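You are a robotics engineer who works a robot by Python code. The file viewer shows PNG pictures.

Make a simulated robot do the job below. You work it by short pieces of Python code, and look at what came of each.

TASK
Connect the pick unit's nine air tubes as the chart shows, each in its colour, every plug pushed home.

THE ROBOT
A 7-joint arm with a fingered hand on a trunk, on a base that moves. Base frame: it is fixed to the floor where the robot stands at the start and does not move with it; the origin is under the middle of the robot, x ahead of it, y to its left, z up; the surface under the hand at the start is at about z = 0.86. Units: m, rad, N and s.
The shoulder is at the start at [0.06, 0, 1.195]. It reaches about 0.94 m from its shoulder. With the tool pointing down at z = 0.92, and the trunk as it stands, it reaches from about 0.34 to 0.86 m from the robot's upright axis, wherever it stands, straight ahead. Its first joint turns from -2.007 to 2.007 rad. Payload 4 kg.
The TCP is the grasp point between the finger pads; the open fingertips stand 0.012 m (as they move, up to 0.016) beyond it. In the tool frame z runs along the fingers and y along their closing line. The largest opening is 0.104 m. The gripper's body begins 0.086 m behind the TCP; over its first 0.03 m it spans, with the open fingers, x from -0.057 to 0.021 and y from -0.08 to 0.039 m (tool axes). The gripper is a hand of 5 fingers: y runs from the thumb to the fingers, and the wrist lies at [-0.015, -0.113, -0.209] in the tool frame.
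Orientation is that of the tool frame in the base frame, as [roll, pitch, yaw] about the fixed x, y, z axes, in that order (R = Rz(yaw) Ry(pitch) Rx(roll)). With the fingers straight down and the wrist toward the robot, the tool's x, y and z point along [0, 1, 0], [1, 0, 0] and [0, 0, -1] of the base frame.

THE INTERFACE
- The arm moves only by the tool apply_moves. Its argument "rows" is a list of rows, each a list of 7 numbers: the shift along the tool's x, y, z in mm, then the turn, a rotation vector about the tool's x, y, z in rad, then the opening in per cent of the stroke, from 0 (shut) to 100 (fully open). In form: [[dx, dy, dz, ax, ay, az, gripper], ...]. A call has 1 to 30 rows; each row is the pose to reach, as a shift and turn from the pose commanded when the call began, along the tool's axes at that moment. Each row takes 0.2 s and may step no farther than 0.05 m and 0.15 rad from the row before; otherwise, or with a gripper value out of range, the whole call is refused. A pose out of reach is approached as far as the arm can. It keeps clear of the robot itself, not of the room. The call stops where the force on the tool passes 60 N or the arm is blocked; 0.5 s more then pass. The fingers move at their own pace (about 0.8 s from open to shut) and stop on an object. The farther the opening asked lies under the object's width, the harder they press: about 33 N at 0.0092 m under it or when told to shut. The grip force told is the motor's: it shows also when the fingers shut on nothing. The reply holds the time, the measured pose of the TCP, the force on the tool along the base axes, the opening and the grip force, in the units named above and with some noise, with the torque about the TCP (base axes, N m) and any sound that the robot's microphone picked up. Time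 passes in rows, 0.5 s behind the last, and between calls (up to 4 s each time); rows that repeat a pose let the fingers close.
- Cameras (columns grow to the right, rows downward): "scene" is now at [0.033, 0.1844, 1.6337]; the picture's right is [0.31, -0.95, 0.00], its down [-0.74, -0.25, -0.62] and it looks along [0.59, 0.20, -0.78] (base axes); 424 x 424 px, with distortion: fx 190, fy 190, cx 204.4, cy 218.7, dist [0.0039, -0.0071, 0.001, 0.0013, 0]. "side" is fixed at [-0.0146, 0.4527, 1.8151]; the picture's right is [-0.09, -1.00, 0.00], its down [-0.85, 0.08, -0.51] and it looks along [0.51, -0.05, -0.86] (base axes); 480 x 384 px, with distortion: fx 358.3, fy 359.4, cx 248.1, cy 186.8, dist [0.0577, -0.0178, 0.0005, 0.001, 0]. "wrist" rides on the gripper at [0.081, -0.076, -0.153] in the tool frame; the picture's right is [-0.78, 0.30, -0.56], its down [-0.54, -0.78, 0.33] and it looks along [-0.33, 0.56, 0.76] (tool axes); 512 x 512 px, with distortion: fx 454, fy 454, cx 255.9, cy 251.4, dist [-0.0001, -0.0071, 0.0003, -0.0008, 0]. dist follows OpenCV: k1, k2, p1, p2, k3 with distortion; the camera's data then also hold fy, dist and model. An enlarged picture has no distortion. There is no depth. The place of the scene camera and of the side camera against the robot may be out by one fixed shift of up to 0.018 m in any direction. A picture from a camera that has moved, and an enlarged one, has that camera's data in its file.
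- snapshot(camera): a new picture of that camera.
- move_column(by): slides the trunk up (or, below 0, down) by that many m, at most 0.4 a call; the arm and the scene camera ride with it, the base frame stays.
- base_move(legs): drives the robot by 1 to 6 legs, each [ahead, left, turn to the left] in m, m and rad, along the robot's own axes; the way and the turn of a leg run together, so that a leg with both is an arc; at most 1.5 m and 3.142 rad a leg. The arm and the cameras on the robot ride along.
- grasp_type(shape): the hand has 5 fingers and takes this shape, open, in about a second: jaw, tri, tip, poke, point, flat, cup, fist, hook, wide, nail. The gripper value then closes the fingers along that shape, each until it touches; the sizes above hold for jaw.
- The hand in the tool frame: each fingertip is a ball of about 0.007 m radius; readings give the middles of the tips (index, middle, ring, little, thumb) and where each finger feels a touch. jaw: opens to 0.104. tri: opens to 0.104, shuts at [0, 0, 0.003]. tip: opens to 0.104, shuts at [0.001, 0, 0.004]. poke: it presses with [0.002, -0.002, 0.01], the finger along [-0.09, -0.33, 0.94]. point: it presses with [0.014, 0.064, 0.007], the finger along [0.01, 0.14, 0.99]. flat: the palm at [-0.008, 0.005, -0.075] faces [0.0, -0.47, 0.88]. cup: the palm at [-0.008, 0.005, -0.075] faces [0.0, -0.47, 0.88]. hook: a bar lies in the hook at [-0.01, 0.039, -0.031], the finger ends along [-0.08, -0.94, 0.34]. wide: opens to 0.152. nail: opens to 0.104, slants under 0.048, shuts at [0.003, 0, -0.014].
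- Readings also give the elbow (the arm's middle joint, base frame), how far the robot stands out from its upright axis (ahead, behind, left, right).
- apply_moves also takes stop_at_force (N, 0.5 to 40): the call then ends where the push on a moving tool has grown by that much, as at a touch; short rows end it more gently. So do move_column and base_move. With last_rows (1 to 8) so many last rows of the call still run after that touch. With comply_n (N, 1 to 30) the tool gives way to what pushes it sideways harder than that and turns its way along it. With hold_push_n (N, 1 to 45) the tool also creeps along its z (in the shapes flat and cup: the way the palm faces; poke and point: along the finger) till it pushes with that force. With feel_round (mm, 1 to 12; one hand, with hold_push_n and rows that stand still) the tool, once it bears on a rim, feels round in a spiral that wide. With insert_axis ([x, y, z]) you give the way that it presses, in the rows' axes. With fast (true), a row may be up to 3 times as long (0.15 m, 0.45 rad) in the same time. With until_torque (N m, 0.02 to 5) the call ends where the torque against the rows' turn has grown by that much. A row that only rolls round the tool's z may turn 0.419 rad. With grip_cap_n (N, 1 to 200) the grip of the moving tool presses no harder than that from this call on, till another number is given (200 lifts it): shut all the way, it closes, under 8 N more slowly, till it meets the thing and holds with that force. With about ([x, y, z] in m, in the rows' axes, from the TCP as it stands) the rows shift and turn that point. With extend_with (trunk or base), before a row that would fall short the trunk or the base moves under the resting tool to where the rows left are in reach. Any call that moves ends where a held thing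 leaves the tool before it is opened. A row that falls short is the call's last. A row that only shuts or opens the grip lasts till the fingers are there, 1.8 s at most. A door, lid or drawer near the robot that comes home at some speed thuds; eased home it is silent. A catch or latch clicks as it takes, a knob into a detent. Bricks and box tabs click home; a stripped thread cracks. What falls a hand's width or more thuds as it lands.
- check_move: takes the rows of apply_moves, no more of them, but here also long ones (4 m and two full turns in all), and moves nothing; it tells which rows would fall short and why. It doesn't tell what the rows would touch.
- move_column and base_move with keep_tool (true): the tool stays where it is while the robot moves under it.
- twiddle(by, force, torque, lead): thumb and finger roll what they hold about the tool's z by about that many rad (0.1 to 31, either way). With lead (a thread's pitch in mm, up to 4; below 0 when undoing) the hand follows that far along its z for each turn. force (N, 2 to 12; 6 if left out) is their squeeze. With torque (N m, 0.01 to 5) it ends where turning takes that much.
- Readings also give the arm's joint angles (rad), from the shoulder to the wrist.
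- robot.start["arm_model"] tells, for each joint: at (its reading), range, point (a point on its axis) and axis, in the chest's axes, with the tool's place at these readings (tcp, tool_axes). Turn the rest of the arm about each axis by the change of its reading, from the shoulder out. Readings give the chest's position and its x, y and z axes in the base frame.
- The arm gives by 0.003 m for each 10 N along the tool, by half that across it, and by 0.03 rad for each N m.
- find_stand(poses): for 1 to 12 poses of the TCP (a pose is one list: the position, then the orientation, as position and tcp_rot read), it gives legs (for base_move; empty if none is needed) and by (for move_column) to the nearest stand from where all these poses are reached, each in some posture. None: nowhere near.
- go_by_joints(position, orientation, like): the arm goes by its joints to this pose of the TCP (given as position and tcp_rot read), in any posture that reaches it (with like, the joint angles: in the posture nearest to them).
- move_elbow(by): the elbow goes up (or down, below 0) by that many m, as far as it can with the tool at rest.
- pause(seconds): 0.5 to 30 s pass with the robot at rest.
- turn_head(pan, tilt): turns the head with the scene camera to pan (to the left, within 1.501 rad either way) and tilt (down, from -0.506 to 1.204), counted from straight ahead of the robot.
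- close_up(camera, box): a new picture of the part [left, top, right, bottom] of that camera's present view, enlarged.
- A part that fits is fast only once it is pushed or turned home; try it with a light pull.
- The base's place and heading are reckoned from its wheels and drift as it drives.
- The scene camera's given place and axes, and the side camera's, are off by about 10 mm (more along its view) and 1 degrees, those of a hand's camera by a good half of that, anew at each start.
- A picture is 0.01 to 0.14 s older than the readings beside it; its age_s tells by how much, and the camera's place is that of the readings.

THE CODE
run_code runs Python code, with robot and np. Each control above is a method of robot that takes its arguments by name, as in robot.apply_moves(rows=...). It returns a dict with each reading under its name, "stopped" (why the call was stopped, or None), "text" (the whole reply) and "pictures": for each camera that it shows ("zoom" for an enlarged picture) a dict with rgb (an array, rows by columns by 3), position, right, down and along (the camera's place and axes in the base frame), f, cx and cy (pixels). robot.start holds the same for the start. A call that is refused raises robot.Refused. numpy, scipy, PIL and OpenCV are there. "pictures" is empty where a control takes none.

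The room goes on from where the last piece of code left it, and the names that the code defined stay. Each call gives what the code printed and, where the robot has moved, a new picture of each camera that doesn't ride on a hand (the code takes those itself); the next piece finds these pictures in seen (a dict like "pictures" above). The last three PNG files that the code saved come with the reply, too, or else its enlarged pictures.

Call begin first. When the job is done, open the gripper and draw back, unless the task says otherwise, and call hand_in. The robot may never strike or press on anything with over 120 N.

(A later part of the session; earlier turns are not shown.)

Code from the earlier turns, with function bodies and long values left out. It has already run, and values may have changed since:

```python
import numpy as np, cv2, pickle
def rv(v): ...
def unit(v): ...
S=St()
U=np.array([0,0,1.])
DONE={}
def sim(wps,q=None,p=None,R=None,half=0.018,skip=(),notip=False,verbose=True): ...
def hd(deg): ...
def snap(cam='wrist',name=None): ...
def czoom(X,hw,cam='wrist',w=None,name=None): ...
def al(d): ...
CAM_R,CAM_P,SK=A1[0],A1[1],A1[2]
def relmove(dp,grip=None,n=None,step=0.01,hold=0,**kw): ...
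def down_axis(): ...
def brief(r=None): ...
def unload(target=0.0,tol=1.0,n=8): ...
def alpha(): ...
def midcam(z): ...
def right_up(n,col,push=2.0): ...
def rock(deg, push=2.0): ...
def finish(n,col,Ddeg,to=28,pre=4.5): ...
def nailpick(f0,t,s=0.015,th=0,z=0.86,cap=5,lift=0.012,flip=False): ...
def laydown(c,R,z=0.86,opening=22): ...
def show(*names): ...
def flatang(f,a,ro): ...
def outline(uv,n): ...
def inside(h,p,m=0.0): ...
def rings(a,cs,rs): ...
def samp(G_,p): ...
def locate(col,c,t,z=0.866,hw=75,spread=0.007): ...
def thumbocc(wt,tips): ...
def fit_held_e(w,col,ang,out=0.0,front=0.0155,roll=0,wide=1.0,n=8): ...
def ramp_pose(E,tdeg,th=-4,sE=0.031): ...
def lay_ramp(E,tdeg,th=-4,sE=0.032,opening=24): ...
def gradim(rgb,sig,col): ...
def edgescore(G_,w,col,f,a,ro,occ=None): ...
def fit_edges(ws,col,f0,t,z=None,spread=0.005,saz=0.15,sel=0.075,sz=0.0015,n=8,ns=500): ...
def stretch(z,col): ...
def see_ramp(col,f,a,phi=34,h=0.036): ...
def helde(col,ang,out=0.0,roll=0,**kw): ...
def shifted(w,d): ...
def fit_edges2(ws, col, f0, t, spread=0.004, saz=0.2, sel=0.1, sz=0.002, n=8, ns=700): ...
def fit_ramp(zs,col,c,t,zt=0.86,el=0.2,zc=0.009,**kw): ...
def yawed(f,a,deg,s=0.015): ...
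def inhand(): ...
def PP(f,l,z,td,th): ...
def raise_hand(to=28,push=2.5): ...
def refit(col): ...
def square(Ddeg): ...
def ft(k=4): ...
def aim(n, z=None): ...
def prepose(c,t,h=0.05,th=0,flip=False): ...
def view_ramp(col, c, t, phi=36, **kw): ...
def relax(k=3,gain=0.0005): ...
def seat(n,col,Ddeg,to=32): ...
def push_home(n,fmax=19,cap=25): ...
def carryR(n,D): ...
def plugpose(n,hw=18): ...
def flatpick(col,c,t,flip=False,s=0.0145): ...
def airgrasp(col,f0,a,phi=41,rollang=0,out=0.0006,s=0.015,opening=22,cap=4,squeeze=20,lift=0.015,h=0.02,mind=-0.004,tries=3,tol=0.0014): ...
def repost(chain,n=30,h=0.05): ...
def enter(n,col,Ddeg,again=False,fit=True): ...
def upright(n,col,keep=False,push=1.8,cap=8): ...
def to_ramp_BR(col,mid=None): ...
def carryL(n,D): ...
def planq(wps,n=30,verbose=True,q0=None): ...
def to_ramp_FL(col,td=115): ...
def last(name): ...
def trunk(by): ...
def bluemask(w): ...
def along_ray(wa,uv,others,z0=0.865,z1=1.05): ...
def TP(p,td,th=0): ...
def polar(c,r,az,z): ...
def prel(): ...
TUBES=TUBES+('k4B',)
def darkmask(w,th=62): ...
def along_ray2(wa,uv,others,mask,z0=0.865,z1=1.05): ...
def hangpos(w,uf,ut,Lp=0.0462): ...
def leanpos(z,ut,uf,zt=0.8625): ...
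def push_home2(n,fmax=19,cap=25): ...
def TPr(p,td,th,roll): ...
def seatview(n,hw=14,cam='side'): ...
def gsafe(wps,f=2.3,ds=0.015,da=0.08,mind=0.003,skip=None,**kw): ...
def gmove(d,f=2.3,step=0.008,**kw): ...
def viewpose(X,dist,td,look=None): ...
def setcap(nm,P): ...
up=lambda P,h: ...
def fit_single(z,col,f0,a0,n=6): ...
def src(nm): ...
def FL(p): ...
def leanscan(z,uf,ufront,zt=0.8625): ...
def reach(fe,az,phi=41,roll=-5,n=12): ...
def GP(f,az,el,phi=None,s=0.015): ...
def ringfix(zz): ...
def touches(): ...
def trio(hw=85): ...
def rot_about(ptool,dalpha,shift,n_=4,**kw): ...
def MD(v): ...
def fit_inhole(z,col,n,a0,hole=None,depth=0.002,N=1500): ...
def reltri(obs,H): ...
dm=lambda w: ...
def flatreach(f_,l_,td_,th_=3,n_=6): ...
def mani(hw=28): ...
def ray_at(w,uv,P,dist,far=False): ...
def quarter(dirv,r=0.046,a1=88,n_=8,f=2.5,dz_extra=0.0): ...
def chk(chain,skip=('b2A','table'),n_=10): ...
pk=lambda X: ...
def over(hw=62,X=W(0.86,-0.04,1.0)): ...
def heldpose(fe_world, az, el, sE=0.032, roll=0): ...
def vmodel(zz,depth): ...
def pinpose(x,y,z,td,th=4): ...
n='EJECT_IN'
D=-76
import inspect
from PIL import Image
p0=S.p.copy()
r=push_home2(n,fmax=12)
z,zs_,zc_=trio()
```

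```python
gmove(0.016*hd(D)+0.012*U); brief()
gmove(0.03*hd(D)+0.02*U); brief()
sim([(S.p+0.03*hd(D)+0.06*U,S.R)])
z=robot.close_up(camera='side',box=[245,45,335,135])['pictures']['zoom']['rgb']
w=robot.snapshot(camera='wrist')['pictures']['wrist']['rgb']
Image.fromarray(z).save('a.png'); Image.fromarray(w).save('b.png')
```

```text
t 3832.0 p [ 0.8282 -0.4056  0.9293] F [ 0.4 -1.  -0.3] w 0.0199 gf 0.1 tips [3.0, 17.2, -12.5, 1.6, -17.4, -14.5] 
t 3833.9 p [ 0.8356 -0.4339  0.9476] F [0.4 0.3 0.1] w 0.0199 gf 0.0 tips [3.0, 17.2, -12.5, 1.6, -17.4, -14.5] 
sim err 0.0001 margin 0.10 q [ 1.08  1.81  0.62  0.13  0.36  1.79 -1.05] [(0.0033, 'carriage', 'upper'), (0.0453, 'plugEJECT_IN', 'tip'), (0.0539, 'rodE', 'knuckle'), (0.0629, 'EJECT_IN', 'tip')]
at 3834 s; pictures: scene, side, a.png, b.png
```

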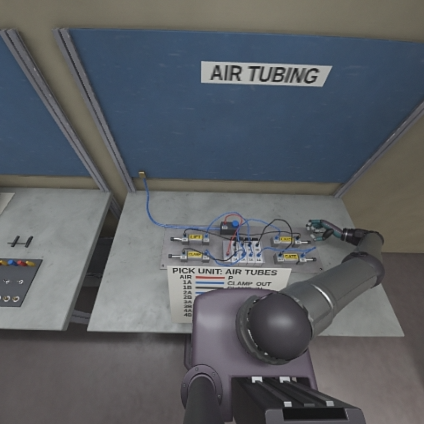

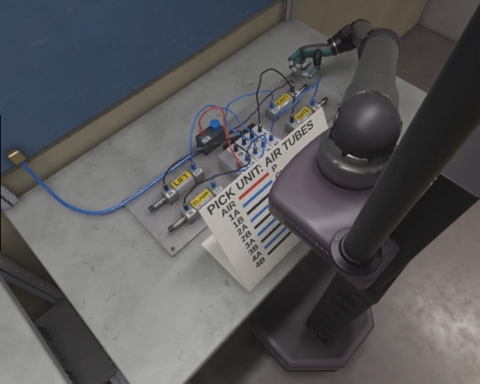

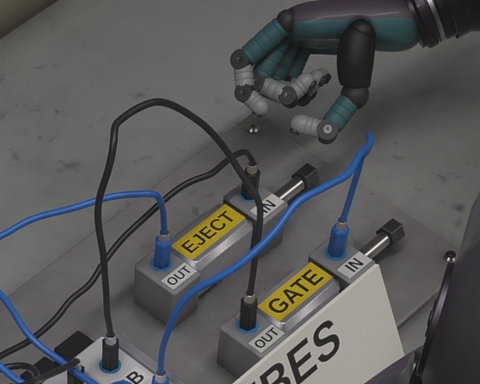

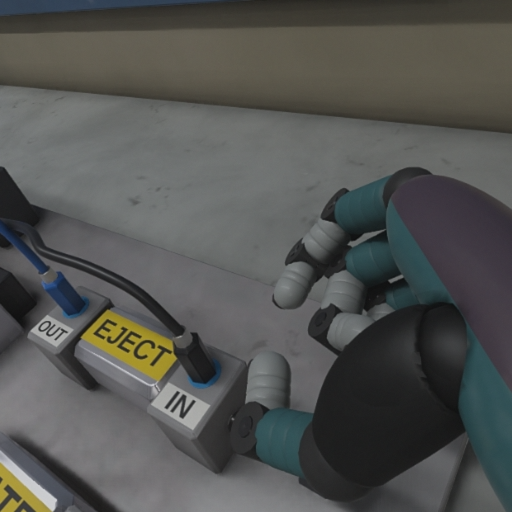

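```python
for dd in [(0.02,0,0.06),(0.04,0,0.08),(0.04,0.0,0.14),(0.03,0.01,0.2)]:
    print(dd); sim([(S.p+np.array(dd),S.R)])
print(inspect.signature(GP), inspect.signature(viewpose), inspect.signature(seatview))
print({k:np.round(v,4).tolist() for k,v in SK.items()}); print(DONE, len(DONE))
print(list(TUBES.keys()) if isinstance(TUBES,dict) else TUBES)
```

```text
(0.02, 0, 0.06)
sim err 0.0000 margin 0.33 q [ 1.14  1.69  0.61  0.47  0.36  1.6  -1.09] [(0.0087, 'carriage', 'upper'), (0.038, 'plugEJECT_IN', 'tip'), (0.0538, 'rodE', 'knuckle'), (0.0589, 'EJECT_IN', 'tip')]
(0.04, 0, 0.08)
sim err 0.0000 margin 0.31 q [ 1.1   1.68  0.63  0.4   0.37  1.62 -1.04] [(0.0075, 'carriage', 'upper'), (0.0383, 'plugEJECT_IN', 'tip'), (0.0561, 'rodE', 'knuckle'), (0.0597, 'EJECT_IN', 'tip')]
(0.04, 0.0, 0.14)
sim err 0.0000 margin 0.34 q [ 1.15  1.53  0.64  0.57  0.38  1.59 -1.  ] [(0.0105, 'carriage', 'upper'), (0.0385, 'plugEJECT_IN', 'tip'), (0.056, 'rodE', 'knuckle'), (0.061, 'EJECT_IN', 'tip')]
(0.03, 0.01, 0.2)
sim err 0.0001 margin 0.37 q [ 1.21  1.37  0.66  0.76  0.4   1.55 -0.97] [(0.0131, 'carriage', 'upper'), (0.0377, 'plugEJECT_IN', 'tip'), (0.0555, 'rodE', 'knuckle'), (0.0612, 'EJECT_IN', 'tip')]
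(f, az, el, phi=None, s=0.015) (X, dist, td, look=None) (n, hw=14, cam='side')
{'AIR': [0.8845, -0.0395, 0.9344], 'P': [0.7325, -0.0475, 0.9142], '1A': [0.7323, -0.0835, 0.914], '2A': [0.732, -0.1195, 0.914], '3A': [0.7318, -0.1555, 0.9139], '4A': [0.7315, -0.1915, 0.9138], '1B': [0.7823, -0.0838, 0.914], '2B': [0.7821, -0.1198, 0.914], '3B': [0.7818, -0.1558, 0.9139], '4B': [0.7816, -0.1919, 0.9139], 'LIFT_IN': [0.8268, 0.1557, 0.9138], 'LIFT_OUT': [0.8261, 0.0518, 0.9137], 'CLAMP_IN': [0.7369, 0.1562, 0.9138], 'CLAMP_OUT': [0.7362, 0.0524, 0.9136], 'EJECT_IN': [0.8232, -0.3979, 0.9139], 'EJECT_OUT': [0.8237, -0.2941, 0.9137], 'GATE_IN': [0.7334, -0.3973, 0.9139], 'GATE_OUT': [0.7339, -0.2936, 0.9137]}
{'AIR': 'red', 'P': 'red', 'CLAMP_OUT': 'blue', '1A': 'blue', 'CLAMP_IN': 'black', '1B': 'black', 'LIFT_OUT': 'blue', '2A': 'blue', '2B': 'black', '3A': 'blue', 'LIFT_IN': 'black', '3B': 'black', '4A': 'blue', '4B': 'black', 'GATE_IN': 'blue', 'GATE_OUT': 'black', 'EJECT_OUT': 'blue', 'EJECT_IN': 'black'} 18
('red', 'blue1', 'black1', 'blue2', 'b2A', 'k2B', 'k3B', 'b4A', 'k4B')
at 3834 s; pictures: none, as the robot has not moved
```

```python
gsafe([(S.p+np.array([0.01,0,0.07]),S.R),(S.p+np.array([0.02,0.01,0.2]),S.R)],f=2.5); brief()
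from PIL import ImageDraw
def lab(im,t):
    I=Image.fromarray(np.ascontiguousarray(im)); ImageDraw.Draw(I).text((4,4),t,fill=(255,255,0)); return np.array(I)
import cv2
def sheet(names,cam,hw,fn,sz=(320,256),cols=5,up=0.008):
    ims=[]
    for nm in names:
        z=czoom(SK[nm]+up*U,hw,cam)
        im=np.clip(z['rgb'].astype(float)*1.45,0,255).astype(np.uint8)
        ims.append(lab(cv2.resize(im,sz,interpolation=cv2.INTER_AREA),nm))
    while len(ims)%cols: ims.append(np.zeros_like(ims[0]))
    Image.fromarray(np.vstack([np.hstack(ims[i:i+cols]) for i in range(0,len(ims),cols)])).save(fn)
names=list(SK.keys())
sheet(names[:10],'side',12,'a.png'); sheet(names[10:],'side',12,'b.png',cols=4)
z=robot.close_up(camera='side',box=[140,50,340,230])['pictures']['zoom']['rgb']
Image.fromarray(z).resize((z.shape[1]*2,z.shape[0]*2),Image.LANCZOS).save('c.png')
```

```text
t 3842.5 p [ 0.8539 -0.4231  1.1485] F [0.7 0.5 0.1] w 0.0199 gf 0.0 tips [3.0, 17.2, -12.5, 1.6, -17.4, -14.5]
at 3842 s; pictures: scene, side, a.png, b.png, c.png
```

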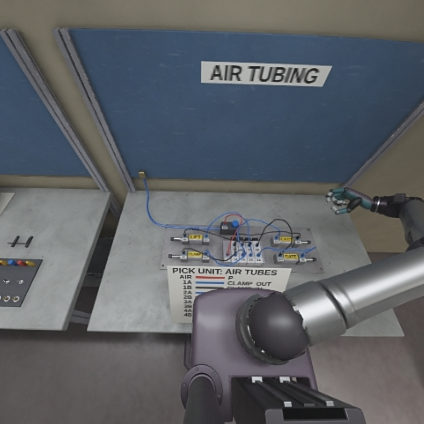

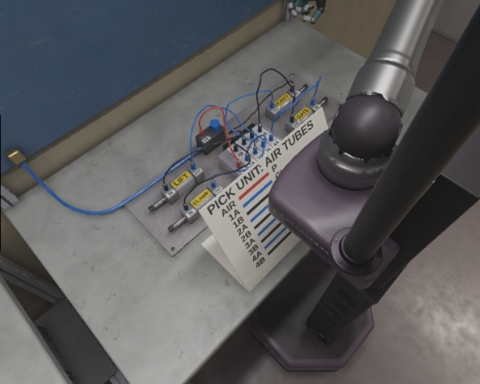

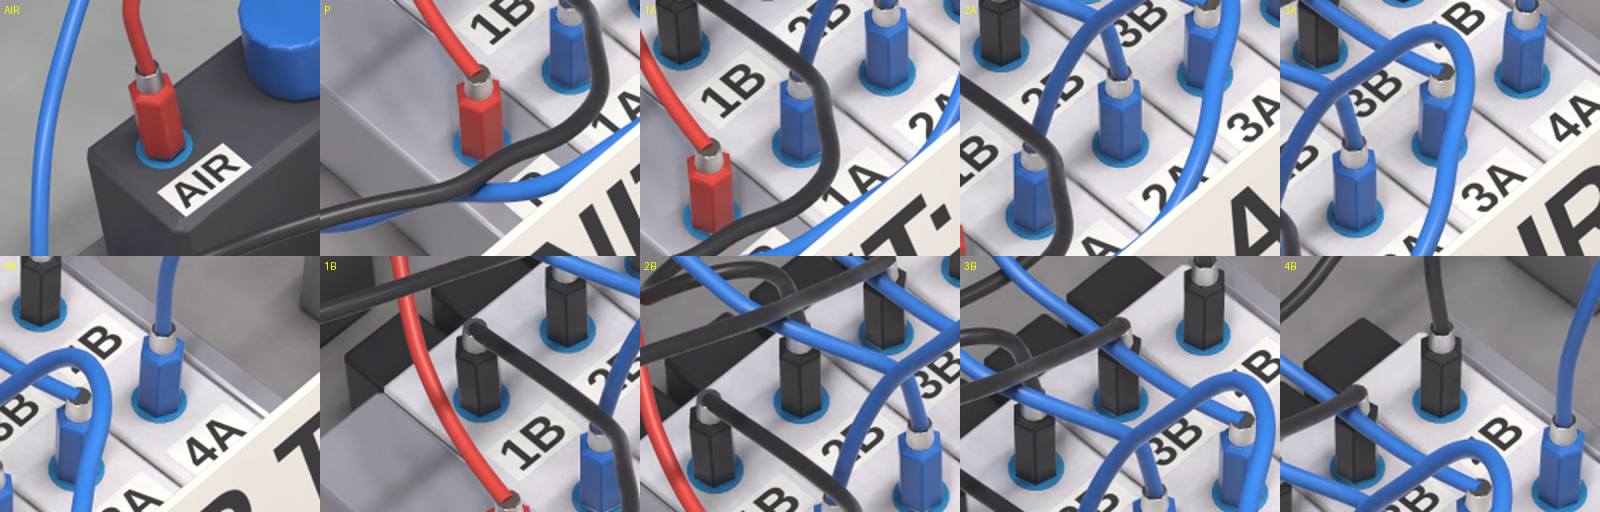

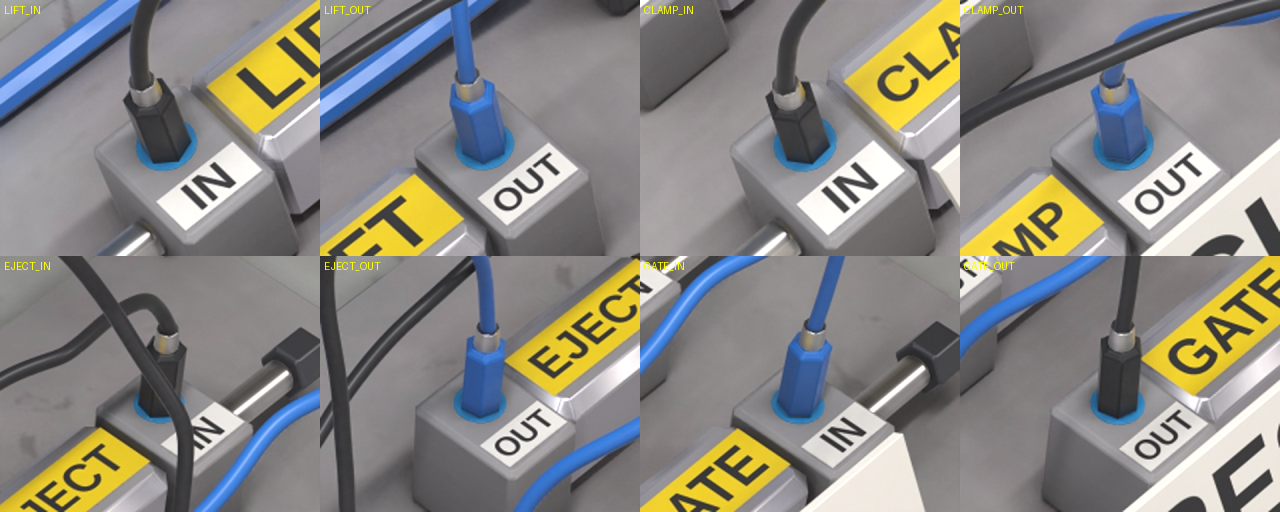

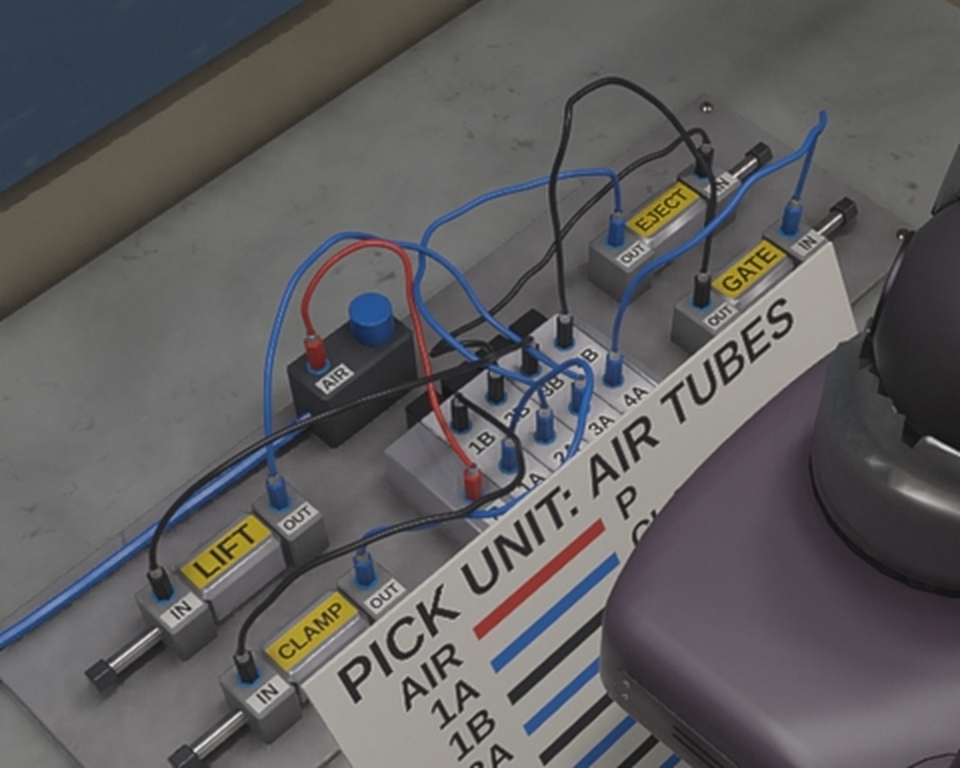

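```python
ims=[]
for nm in names:
    im=seatview(nm,hw=9)
    if isinstance(im,tuple): im=[x for x in im if isinstance(x,np.ndarray) and x.ndim==3][0]
    ims.append(lab(cv2.resize(im,(380,304),interpolation=cv2.INTER_AREA),nm))
def grid(ims,cols):
    ims=list(ims)
    while len(ims)%cols: ims.append(np.zeros_like(ims[0]))
    return np.vstack([np.hstack(ims[i:i+cols]) for i in range(0,len(ims),cols)])
Image.fromarray(grid(ims[:6],3)).save('a.png'); Image.fromarray(grid(ims[6:12],3)).save('b.png'); Image.fromarray(grid(ims[12:],3)).save('c.png')
```

```text
at 3842 s; pictures: a.png, b.png, c.png
```

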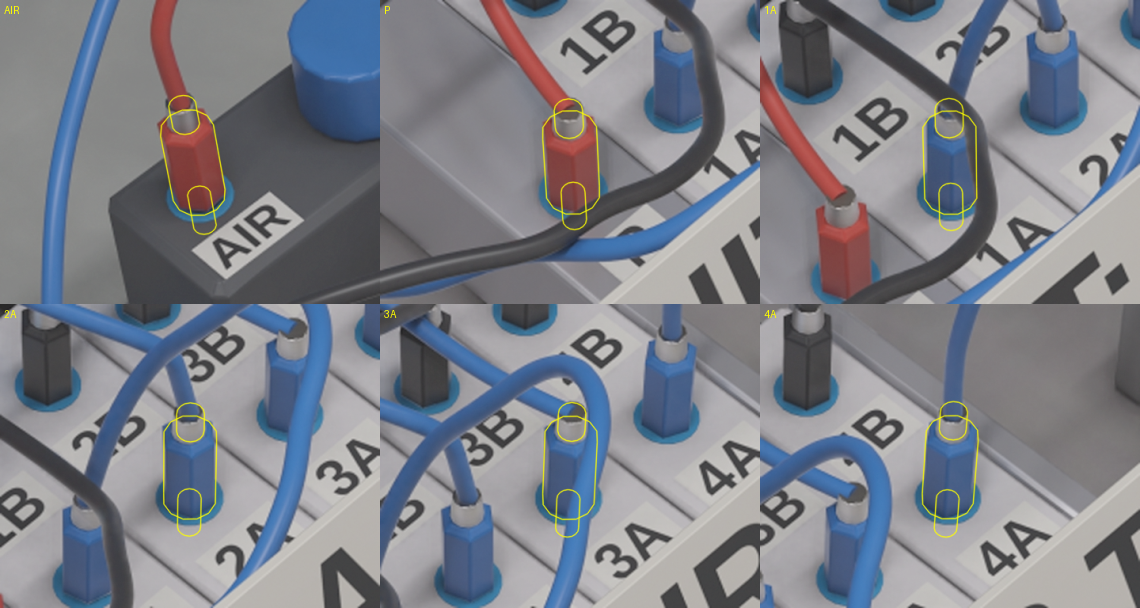

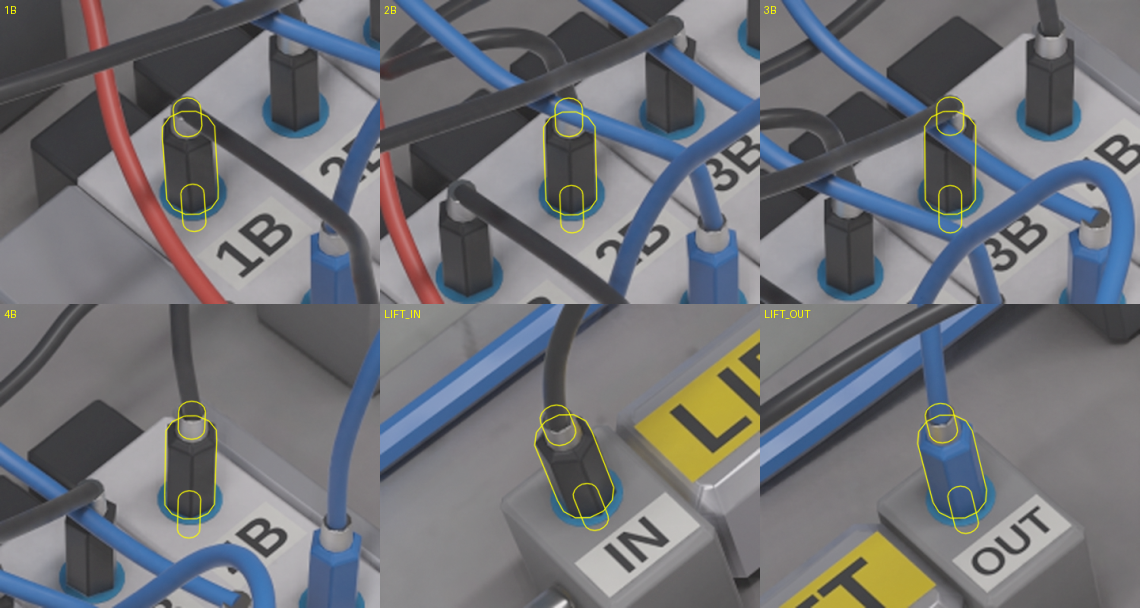

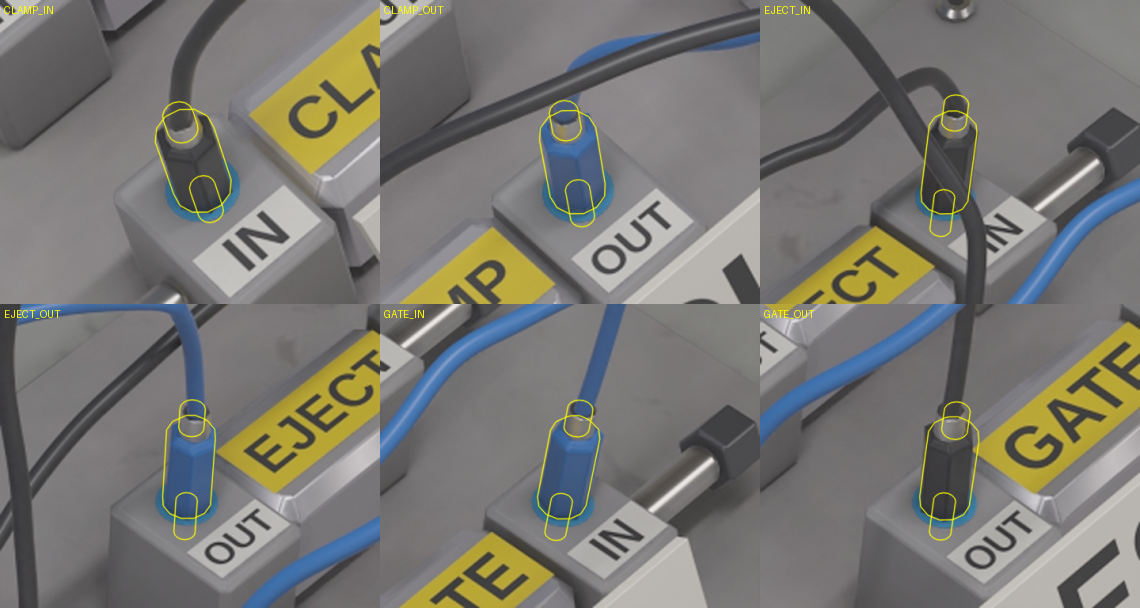

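```python
def cz(cam,box,g=1.4,k=2):
    z=robot.close_up(camera=cam,box=box)['pictures']['zoom']['rgb']
    z=np.clip(z.astype(float)*g,0,255).astype(np.uint8)
    return np.array(Image.fromarray(z).resize((z.shape[1]*k,z.shape[0]*k),Image.LANCZOS))
Image.fromarray(cz('side',[205,95,285,159])).save('a.png')
Image.fromarray(cz('scene',[205,200,285,280])).save('b.png')
Image.fromarray(cz('scene',[160,175,330,345])).save('c.png')
```

```text
at 3842 s; pictures: a.png, b.png, c.png
```

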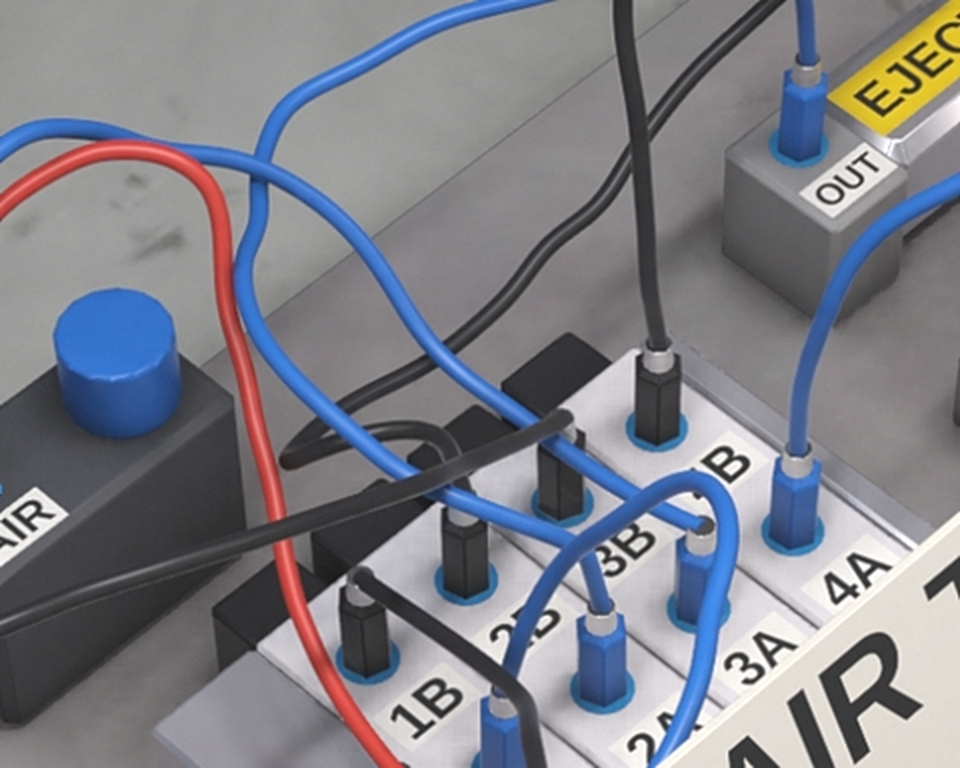

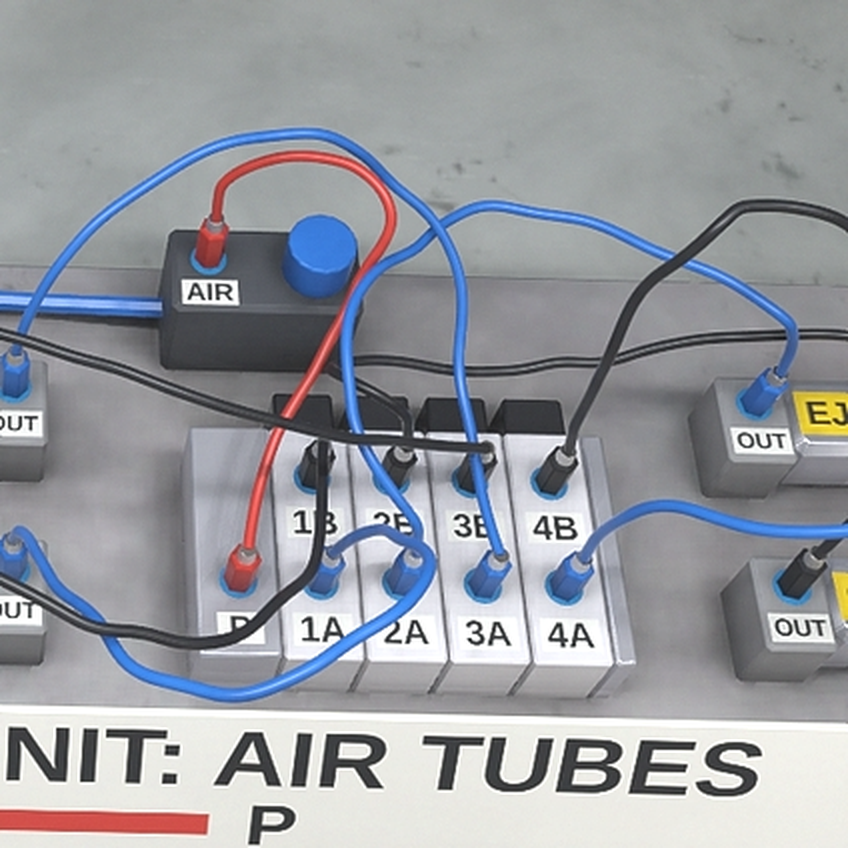

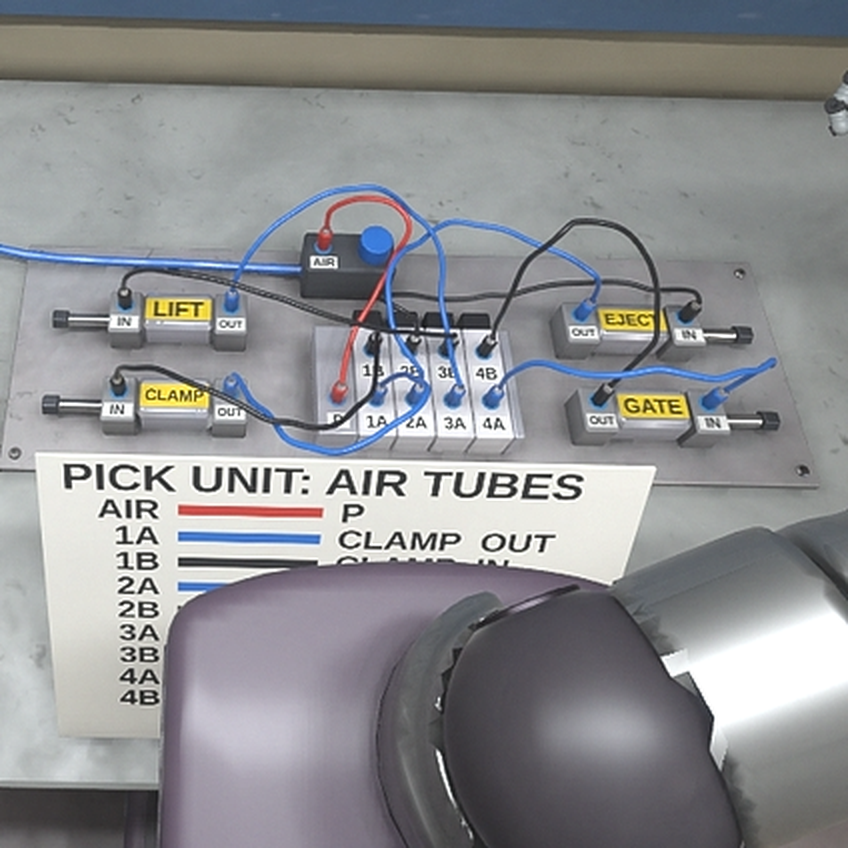

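```python
w=robot.snapshot(camera='wrist')['pictures']['wrist']
Image.fromarray(w['rgb']).save('a.png')
X=np.array([0.84,-0.11,0.92])
print(src('viewpose')); print(src('planq')); print(src('czoom'))
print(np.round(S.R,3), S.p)
```

```text
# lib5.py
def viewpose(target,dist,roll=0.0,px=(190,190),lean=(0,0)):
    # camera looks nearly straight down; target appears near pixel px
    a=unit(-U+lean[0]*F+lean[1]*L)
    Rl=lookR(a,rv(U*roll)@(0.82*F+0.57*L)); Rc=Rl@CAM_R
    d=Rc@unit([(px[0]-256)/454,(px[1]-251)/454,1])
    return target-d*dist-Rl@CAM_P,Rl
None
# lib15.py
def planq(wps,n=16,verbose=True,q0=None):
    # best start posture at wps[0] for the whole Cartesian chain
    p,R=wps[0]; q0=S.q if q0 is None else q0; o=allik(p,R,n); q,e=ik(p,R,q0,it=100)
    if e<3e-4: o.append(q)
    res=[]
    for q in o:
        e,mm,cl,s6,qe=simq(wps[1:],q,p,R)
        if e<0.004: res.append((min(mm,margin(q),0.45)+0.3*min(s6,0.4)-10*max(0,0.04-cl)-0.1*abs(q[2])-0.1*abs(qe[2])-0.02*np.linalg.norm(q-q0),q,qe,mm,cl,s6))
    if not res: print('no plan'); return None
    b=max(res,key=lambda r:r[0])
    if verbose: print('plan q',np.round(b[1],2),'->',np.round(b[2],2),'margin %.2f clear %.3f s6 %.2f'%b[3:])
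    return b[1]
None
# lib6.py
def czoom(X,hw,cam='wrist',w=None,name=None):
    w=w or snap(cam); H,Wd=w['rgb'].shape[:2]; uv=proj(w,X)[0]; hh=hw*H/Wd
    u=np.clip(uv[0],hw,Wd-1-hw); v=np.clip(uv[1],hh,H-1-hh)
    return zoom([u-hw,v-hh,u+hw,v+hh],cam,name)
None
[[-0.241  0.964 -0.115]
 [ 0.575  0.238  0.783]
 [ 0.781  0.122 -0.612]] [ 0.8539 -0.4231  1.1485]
at 3842 s; pictures: a.png
```

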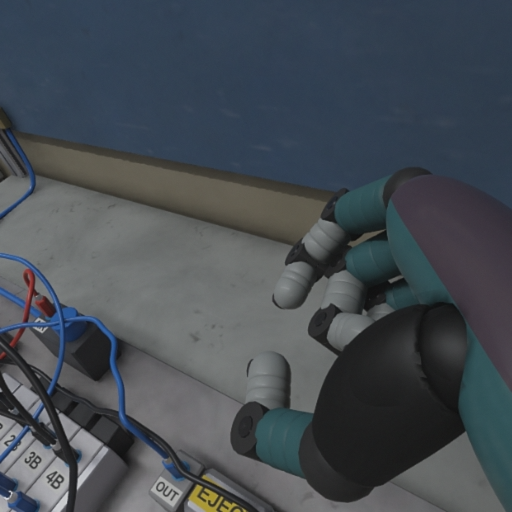

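```python
from scipy.spatial.transform import Rotation as Rot
def aim(campos,X,px,R0):
    Rc=R0@np.array([[-0.78,0.30,-0.56],[-0.54,-0.78,0.33],[-0.33,0.56,0.76]]).T
    d=unit(Rc@unit(np.array([(px[0]-256)/454,(px[1]-251)/454,1]))); t=unit(X-campos)
    ax=np.cross(d,t); ang=np.arctan2(np.linalg.norm(ax),d@t)
    R=rv(unit(ax)*ang)@R0
    return campos-R@np.array([0.081,-0.076,-0.153]),R
cp=S.p+S.R@np.array([0.081,-0.076,-0.153]); print(cp)
for c in [cp+[0.04,0,0.03],cp+[0.08,0.05,0.05],cp+[0.12,0.05,0.05]]:
    w_=aim(np.array(c),X,(120,330),S.R); print(np.round(w_[0],3)); sim([w_])
```

```text
[ 0.7787 -0.5143  1.2961]
[ 0.858 -0.418  1.168]
sim err 0.0000 margin 0.25 q [ 1.1   1.37  0.6   0.6   0.33  1.76 -0.86] [(0.0582, 'carriage', 'upper'), (0.155, 'b4A', 'thumb'), (0.1674, 'k4B', 'tip'), (0.1841, 'chart', 'upper')]
[ 0.885 -0.382  1.178]
sim err 0.0000 margin 0.33 q [ 1.03  1.28  0.58  0.69  0.29  1.67 -0.82] [(0.0617, 'carriage', 'upper'), (0.1566, 'b4A', 'thumb'), (0.1631, 'k4B', 'tip'), (0.1908, 'chart', 'upper')]
[ 0.912 -0.381  1.177]
sim err 0.0000 margin 0.16 q [ 0.89  1.42  0.57  0.36  0.27  1.85 -0.73] [(0.0549, 'carriage', 'upper'), (0.1587, 'b4A', 'thumb'), (0.1649, 'chart', 'upper'), (0.1651, 'k4B', 'tip')]
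at 3842 s; pictures: none, as the robot has not moved
```

```python
w_=aim(cp+np.array([0.08,0.05,0.05]),X,(120,330),S.R)
gsafe([w_],f=2.5); brief()
w=snap('wrist'); Image.fromarray(w['rgb']).save('a.png')
z=czoom(X,55); Image.fromarray(np.clip(z['rgb']*1.5,0,255).astype(np.uint8)).resize((900,900),Image.LANCZOS).save('b.png'); zw1=z
```

```text
t 3845.4 p [ 0.886  -0.3799  1.1778] F [-0.3  0.8 -0.7] w 0.0199 gf 0.1 tips [3.0, 17.2, -12.5, 1.6, -17.4, -14.5]
at 3845 s; pictures: scene, side, a.png, b.png
```

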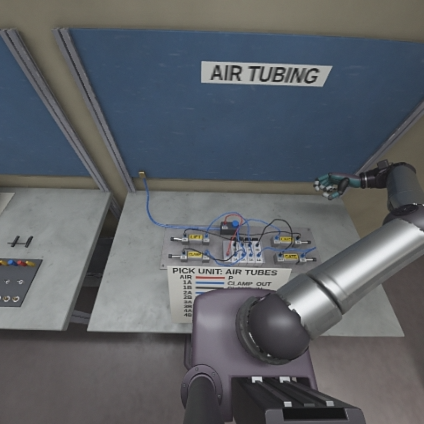

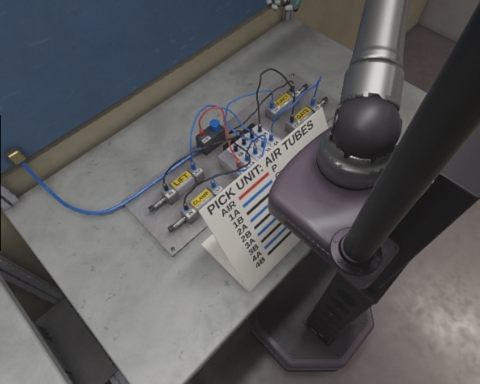

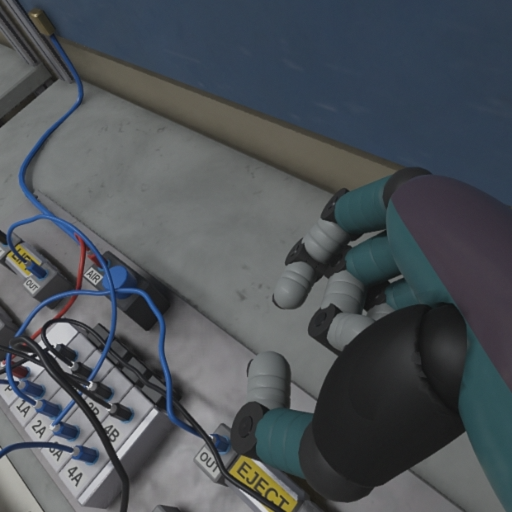

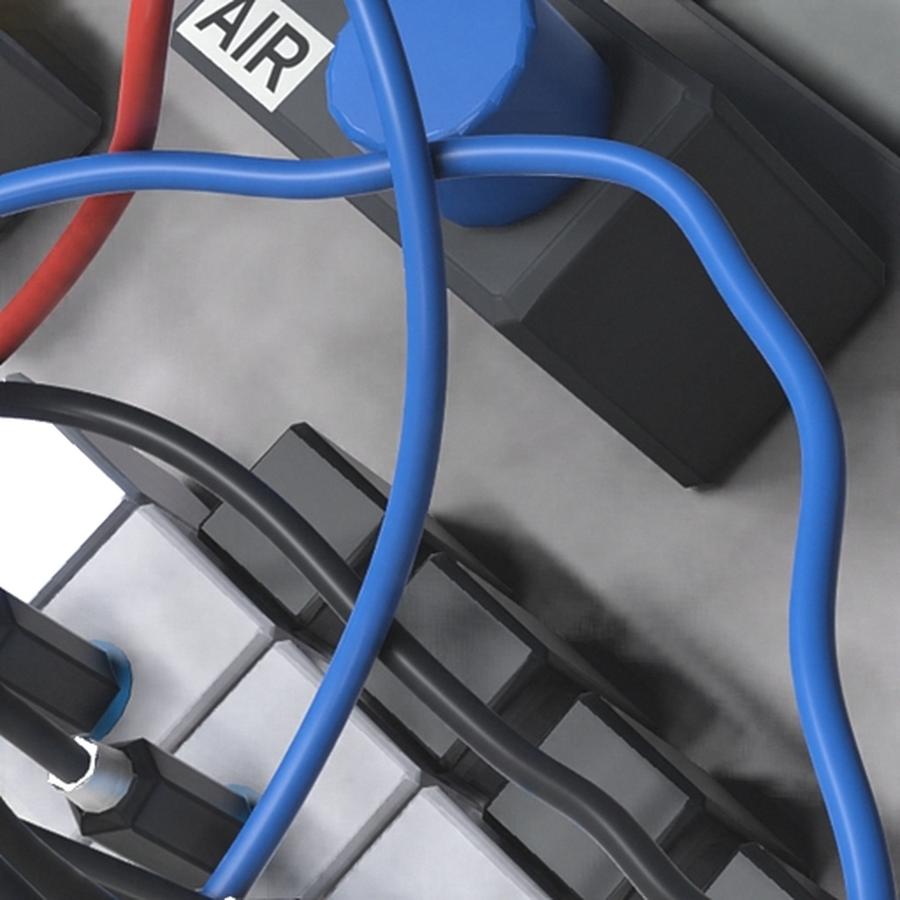

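```python
Image.fromarray(cz('wrist',[0,300,170,470],g=1.5)).save('a.png')
Image.fromarray(cz('side',[280,60,344,124],g=1.4)).save('b.png')
Image.fromarray(cz('scene',[280,225,335,280],g=1.2)).save('c.png')
```

```text
at 3845 s; pictures: a.png, b.png, c.png
```

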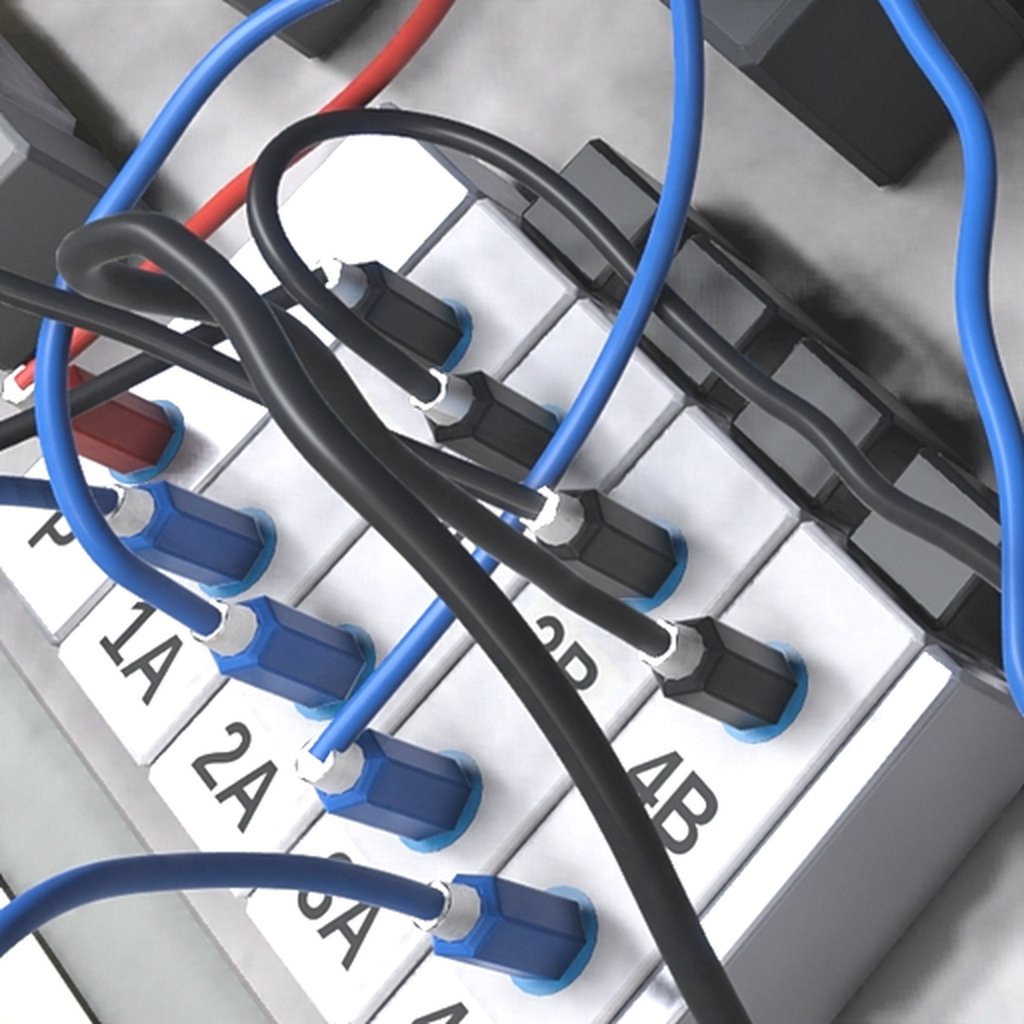

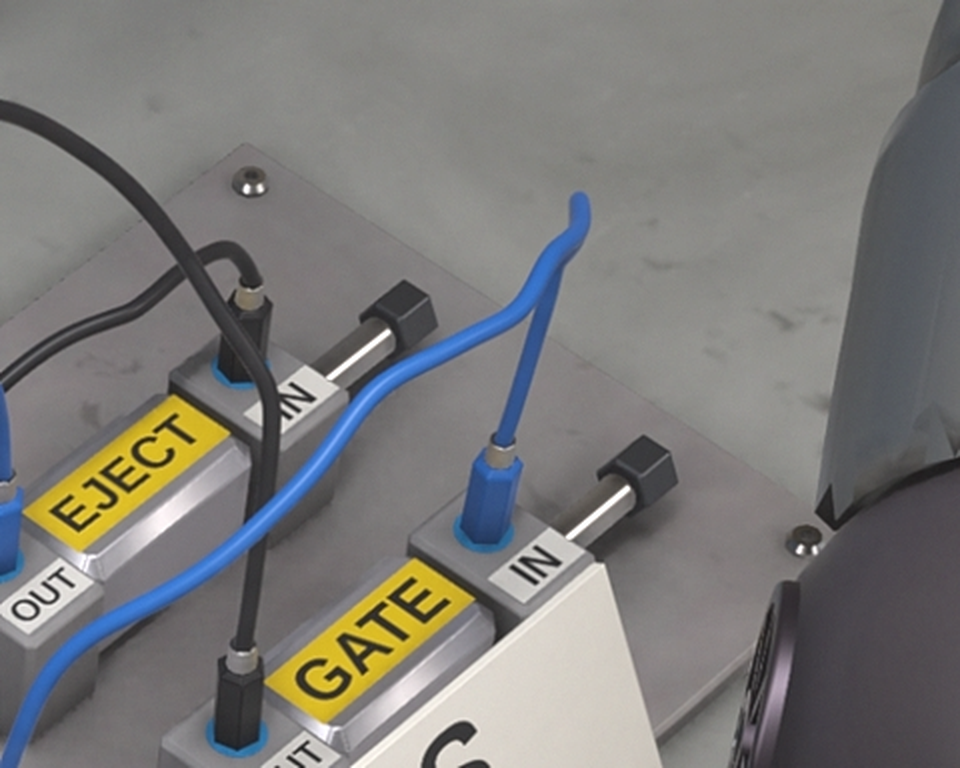

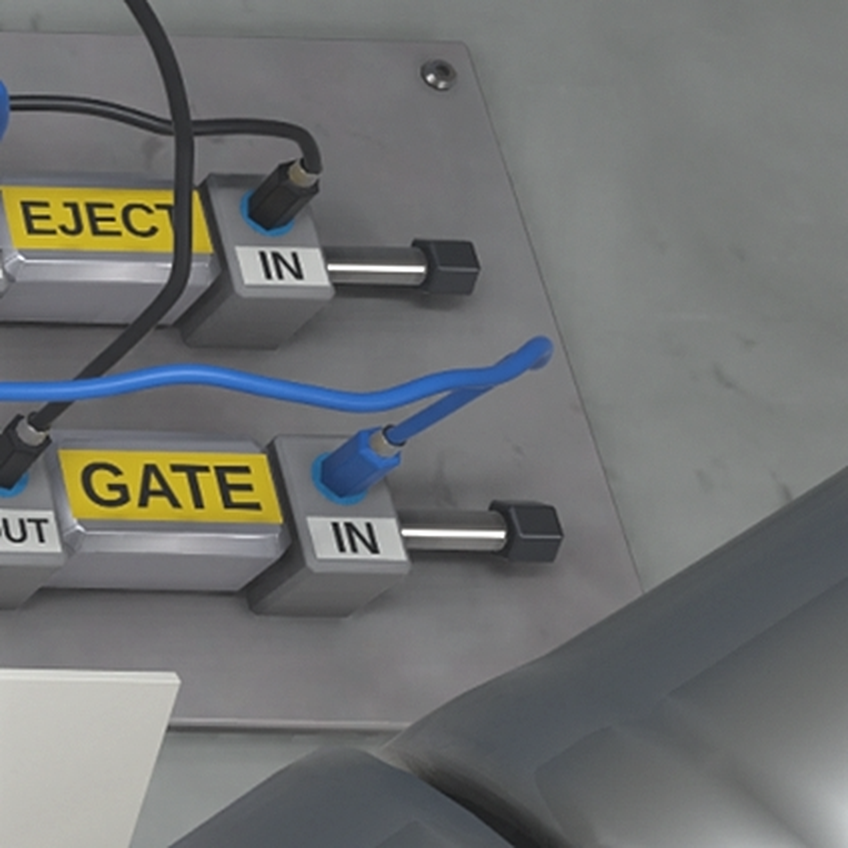

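```python
tg=(S.p+np.array([-0.03,-0.05,0.08]),S.R); res=sim([tg])
if res[0][0][0]>0.02 and res[1]<0.002:
    gsafe([tg],f=2.5)
relmove(np.zeros(3),grip=100,n=1,hold=3); brief()
r=robot.pause(seconds=10); print(r['text'][:600])
Image.fromarray(cz('side',[140,50,340,230],g=1.3)).save('a.png')
sheet(names,'side',10,'b.png',sz=(260,208),cols=6)
```

```text
sim err 0.0000 margin 0.08 q [ 1.04  1.28  0.59  0.43  0.3   1.93 -0.74] [(0.0655, 'carriage', 'upper'), (0.1796, 'k4B', 'tip'), (0.1921, 'chart', 'upper'), (0.199, 'b4A', 'thumb')]
t 3856.2 p [ 0.8543 -0.4329  1.2583] F [ 0.  -0.  -0.1] w 0.0997 gf 0.0 tips [0.2, 58.0, 2.0, -0.6, -60.4, 1.0] 
time_s: 3866.2
position: [0.9272, 0.2397, 1.2583]
tcp_rot: [-2.967, -0.863, 2.583]
force: [-0.3, 0.1, -0.9]
mean force: [0.04, -0.02, -0.01]
wrist_torque: [0.02, 0.02, 0.02]
gripper_width: 0.0997
grip_force: 0.0
shape: nail
fingertips: [[0.0002, 0.058, 0.002], [-0.0081, -0.0038, -0.0478], [-0.025, -0.0068, -0.0562], [-0.0355, -0.0083, -0.0626], [-0.0006, -0.0604, 0.001]]
joint angles: [1.047, 1.274, 0.585, 0.426, 0.307, 1.941, -0.74]
elbow: [0.6898, 0.1124, 1.4197]
trunk travel left (down, up): [-0.896, 0.094]
robot x, y, heading: [0.3294, 0.1802, 0.722]
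stands out: [0.565, 0.276, 0.276, 0.61]
at 3866 s; pictures: scene, side, a.png, b.png
```

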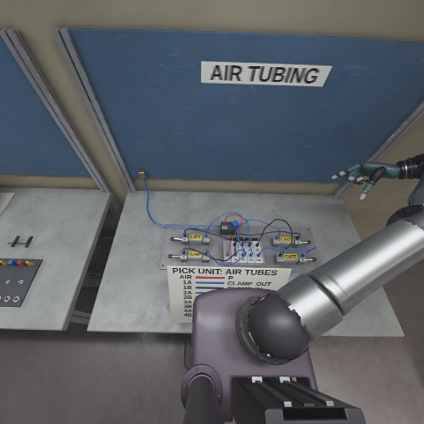

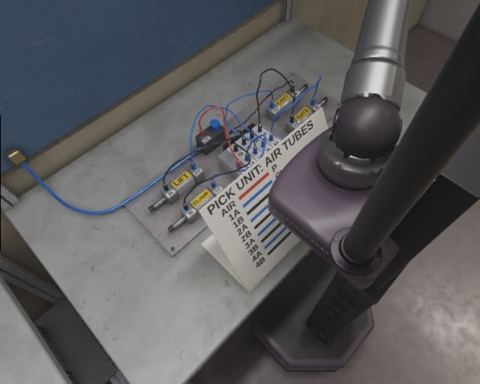

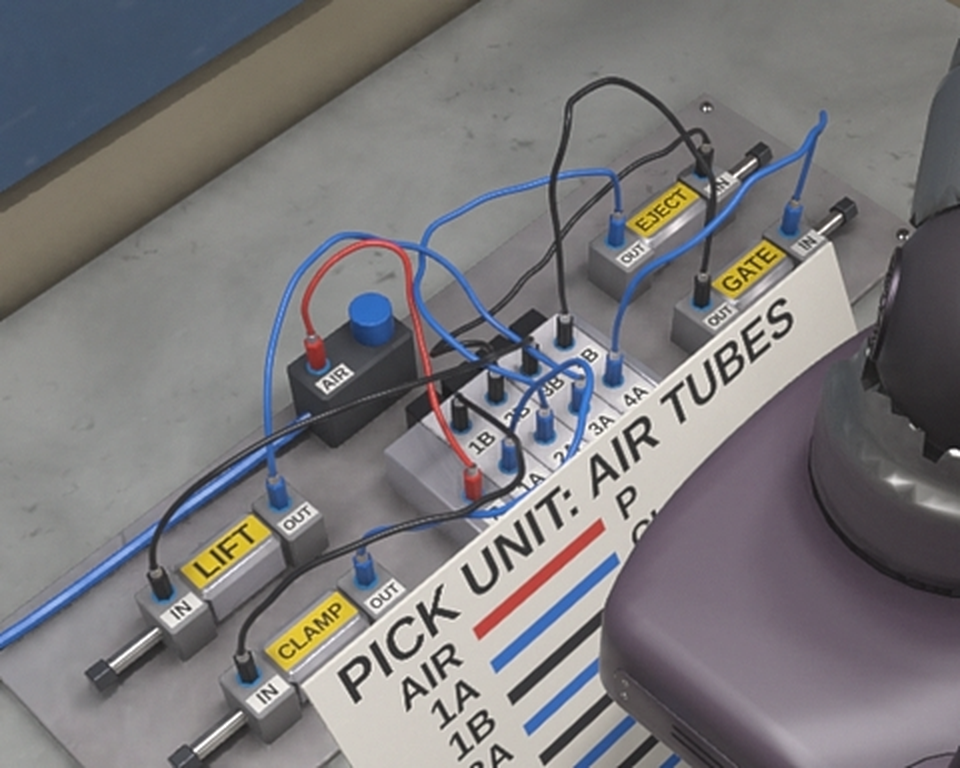

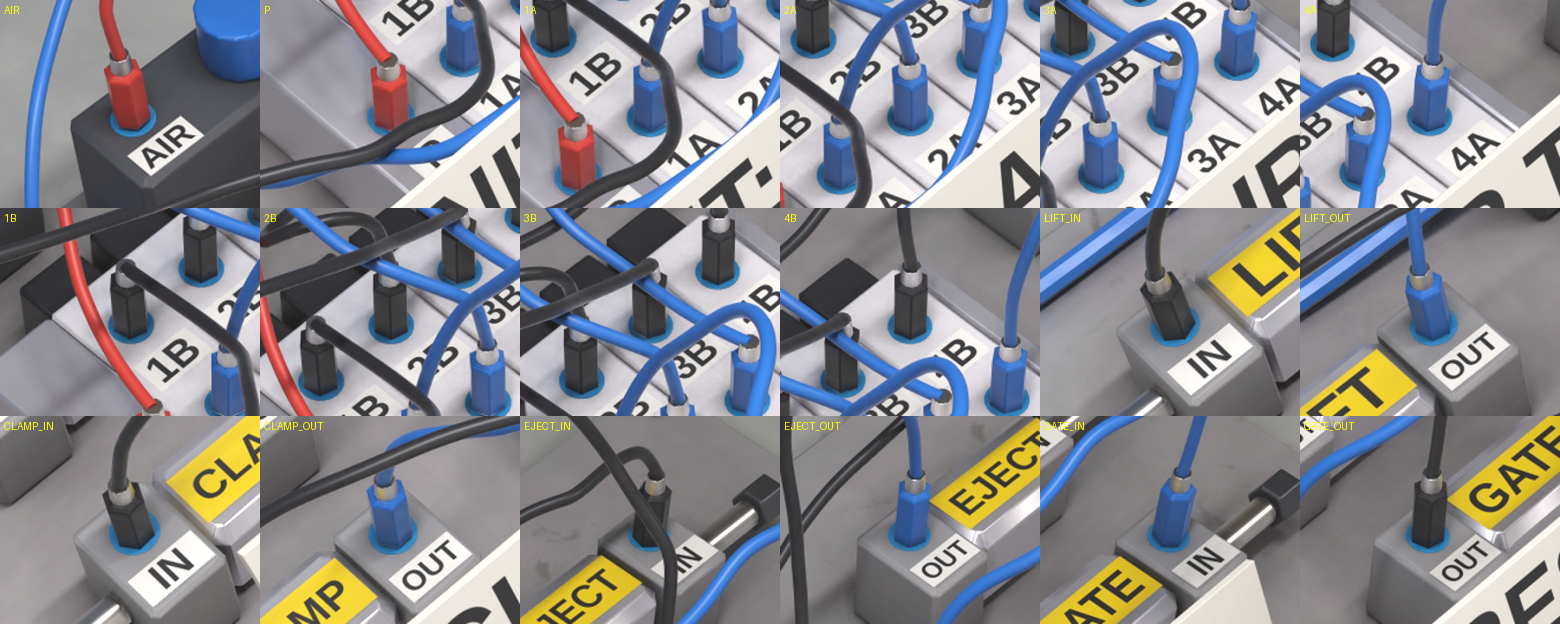

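Request:
hand_in()

```text
Handed in.
```

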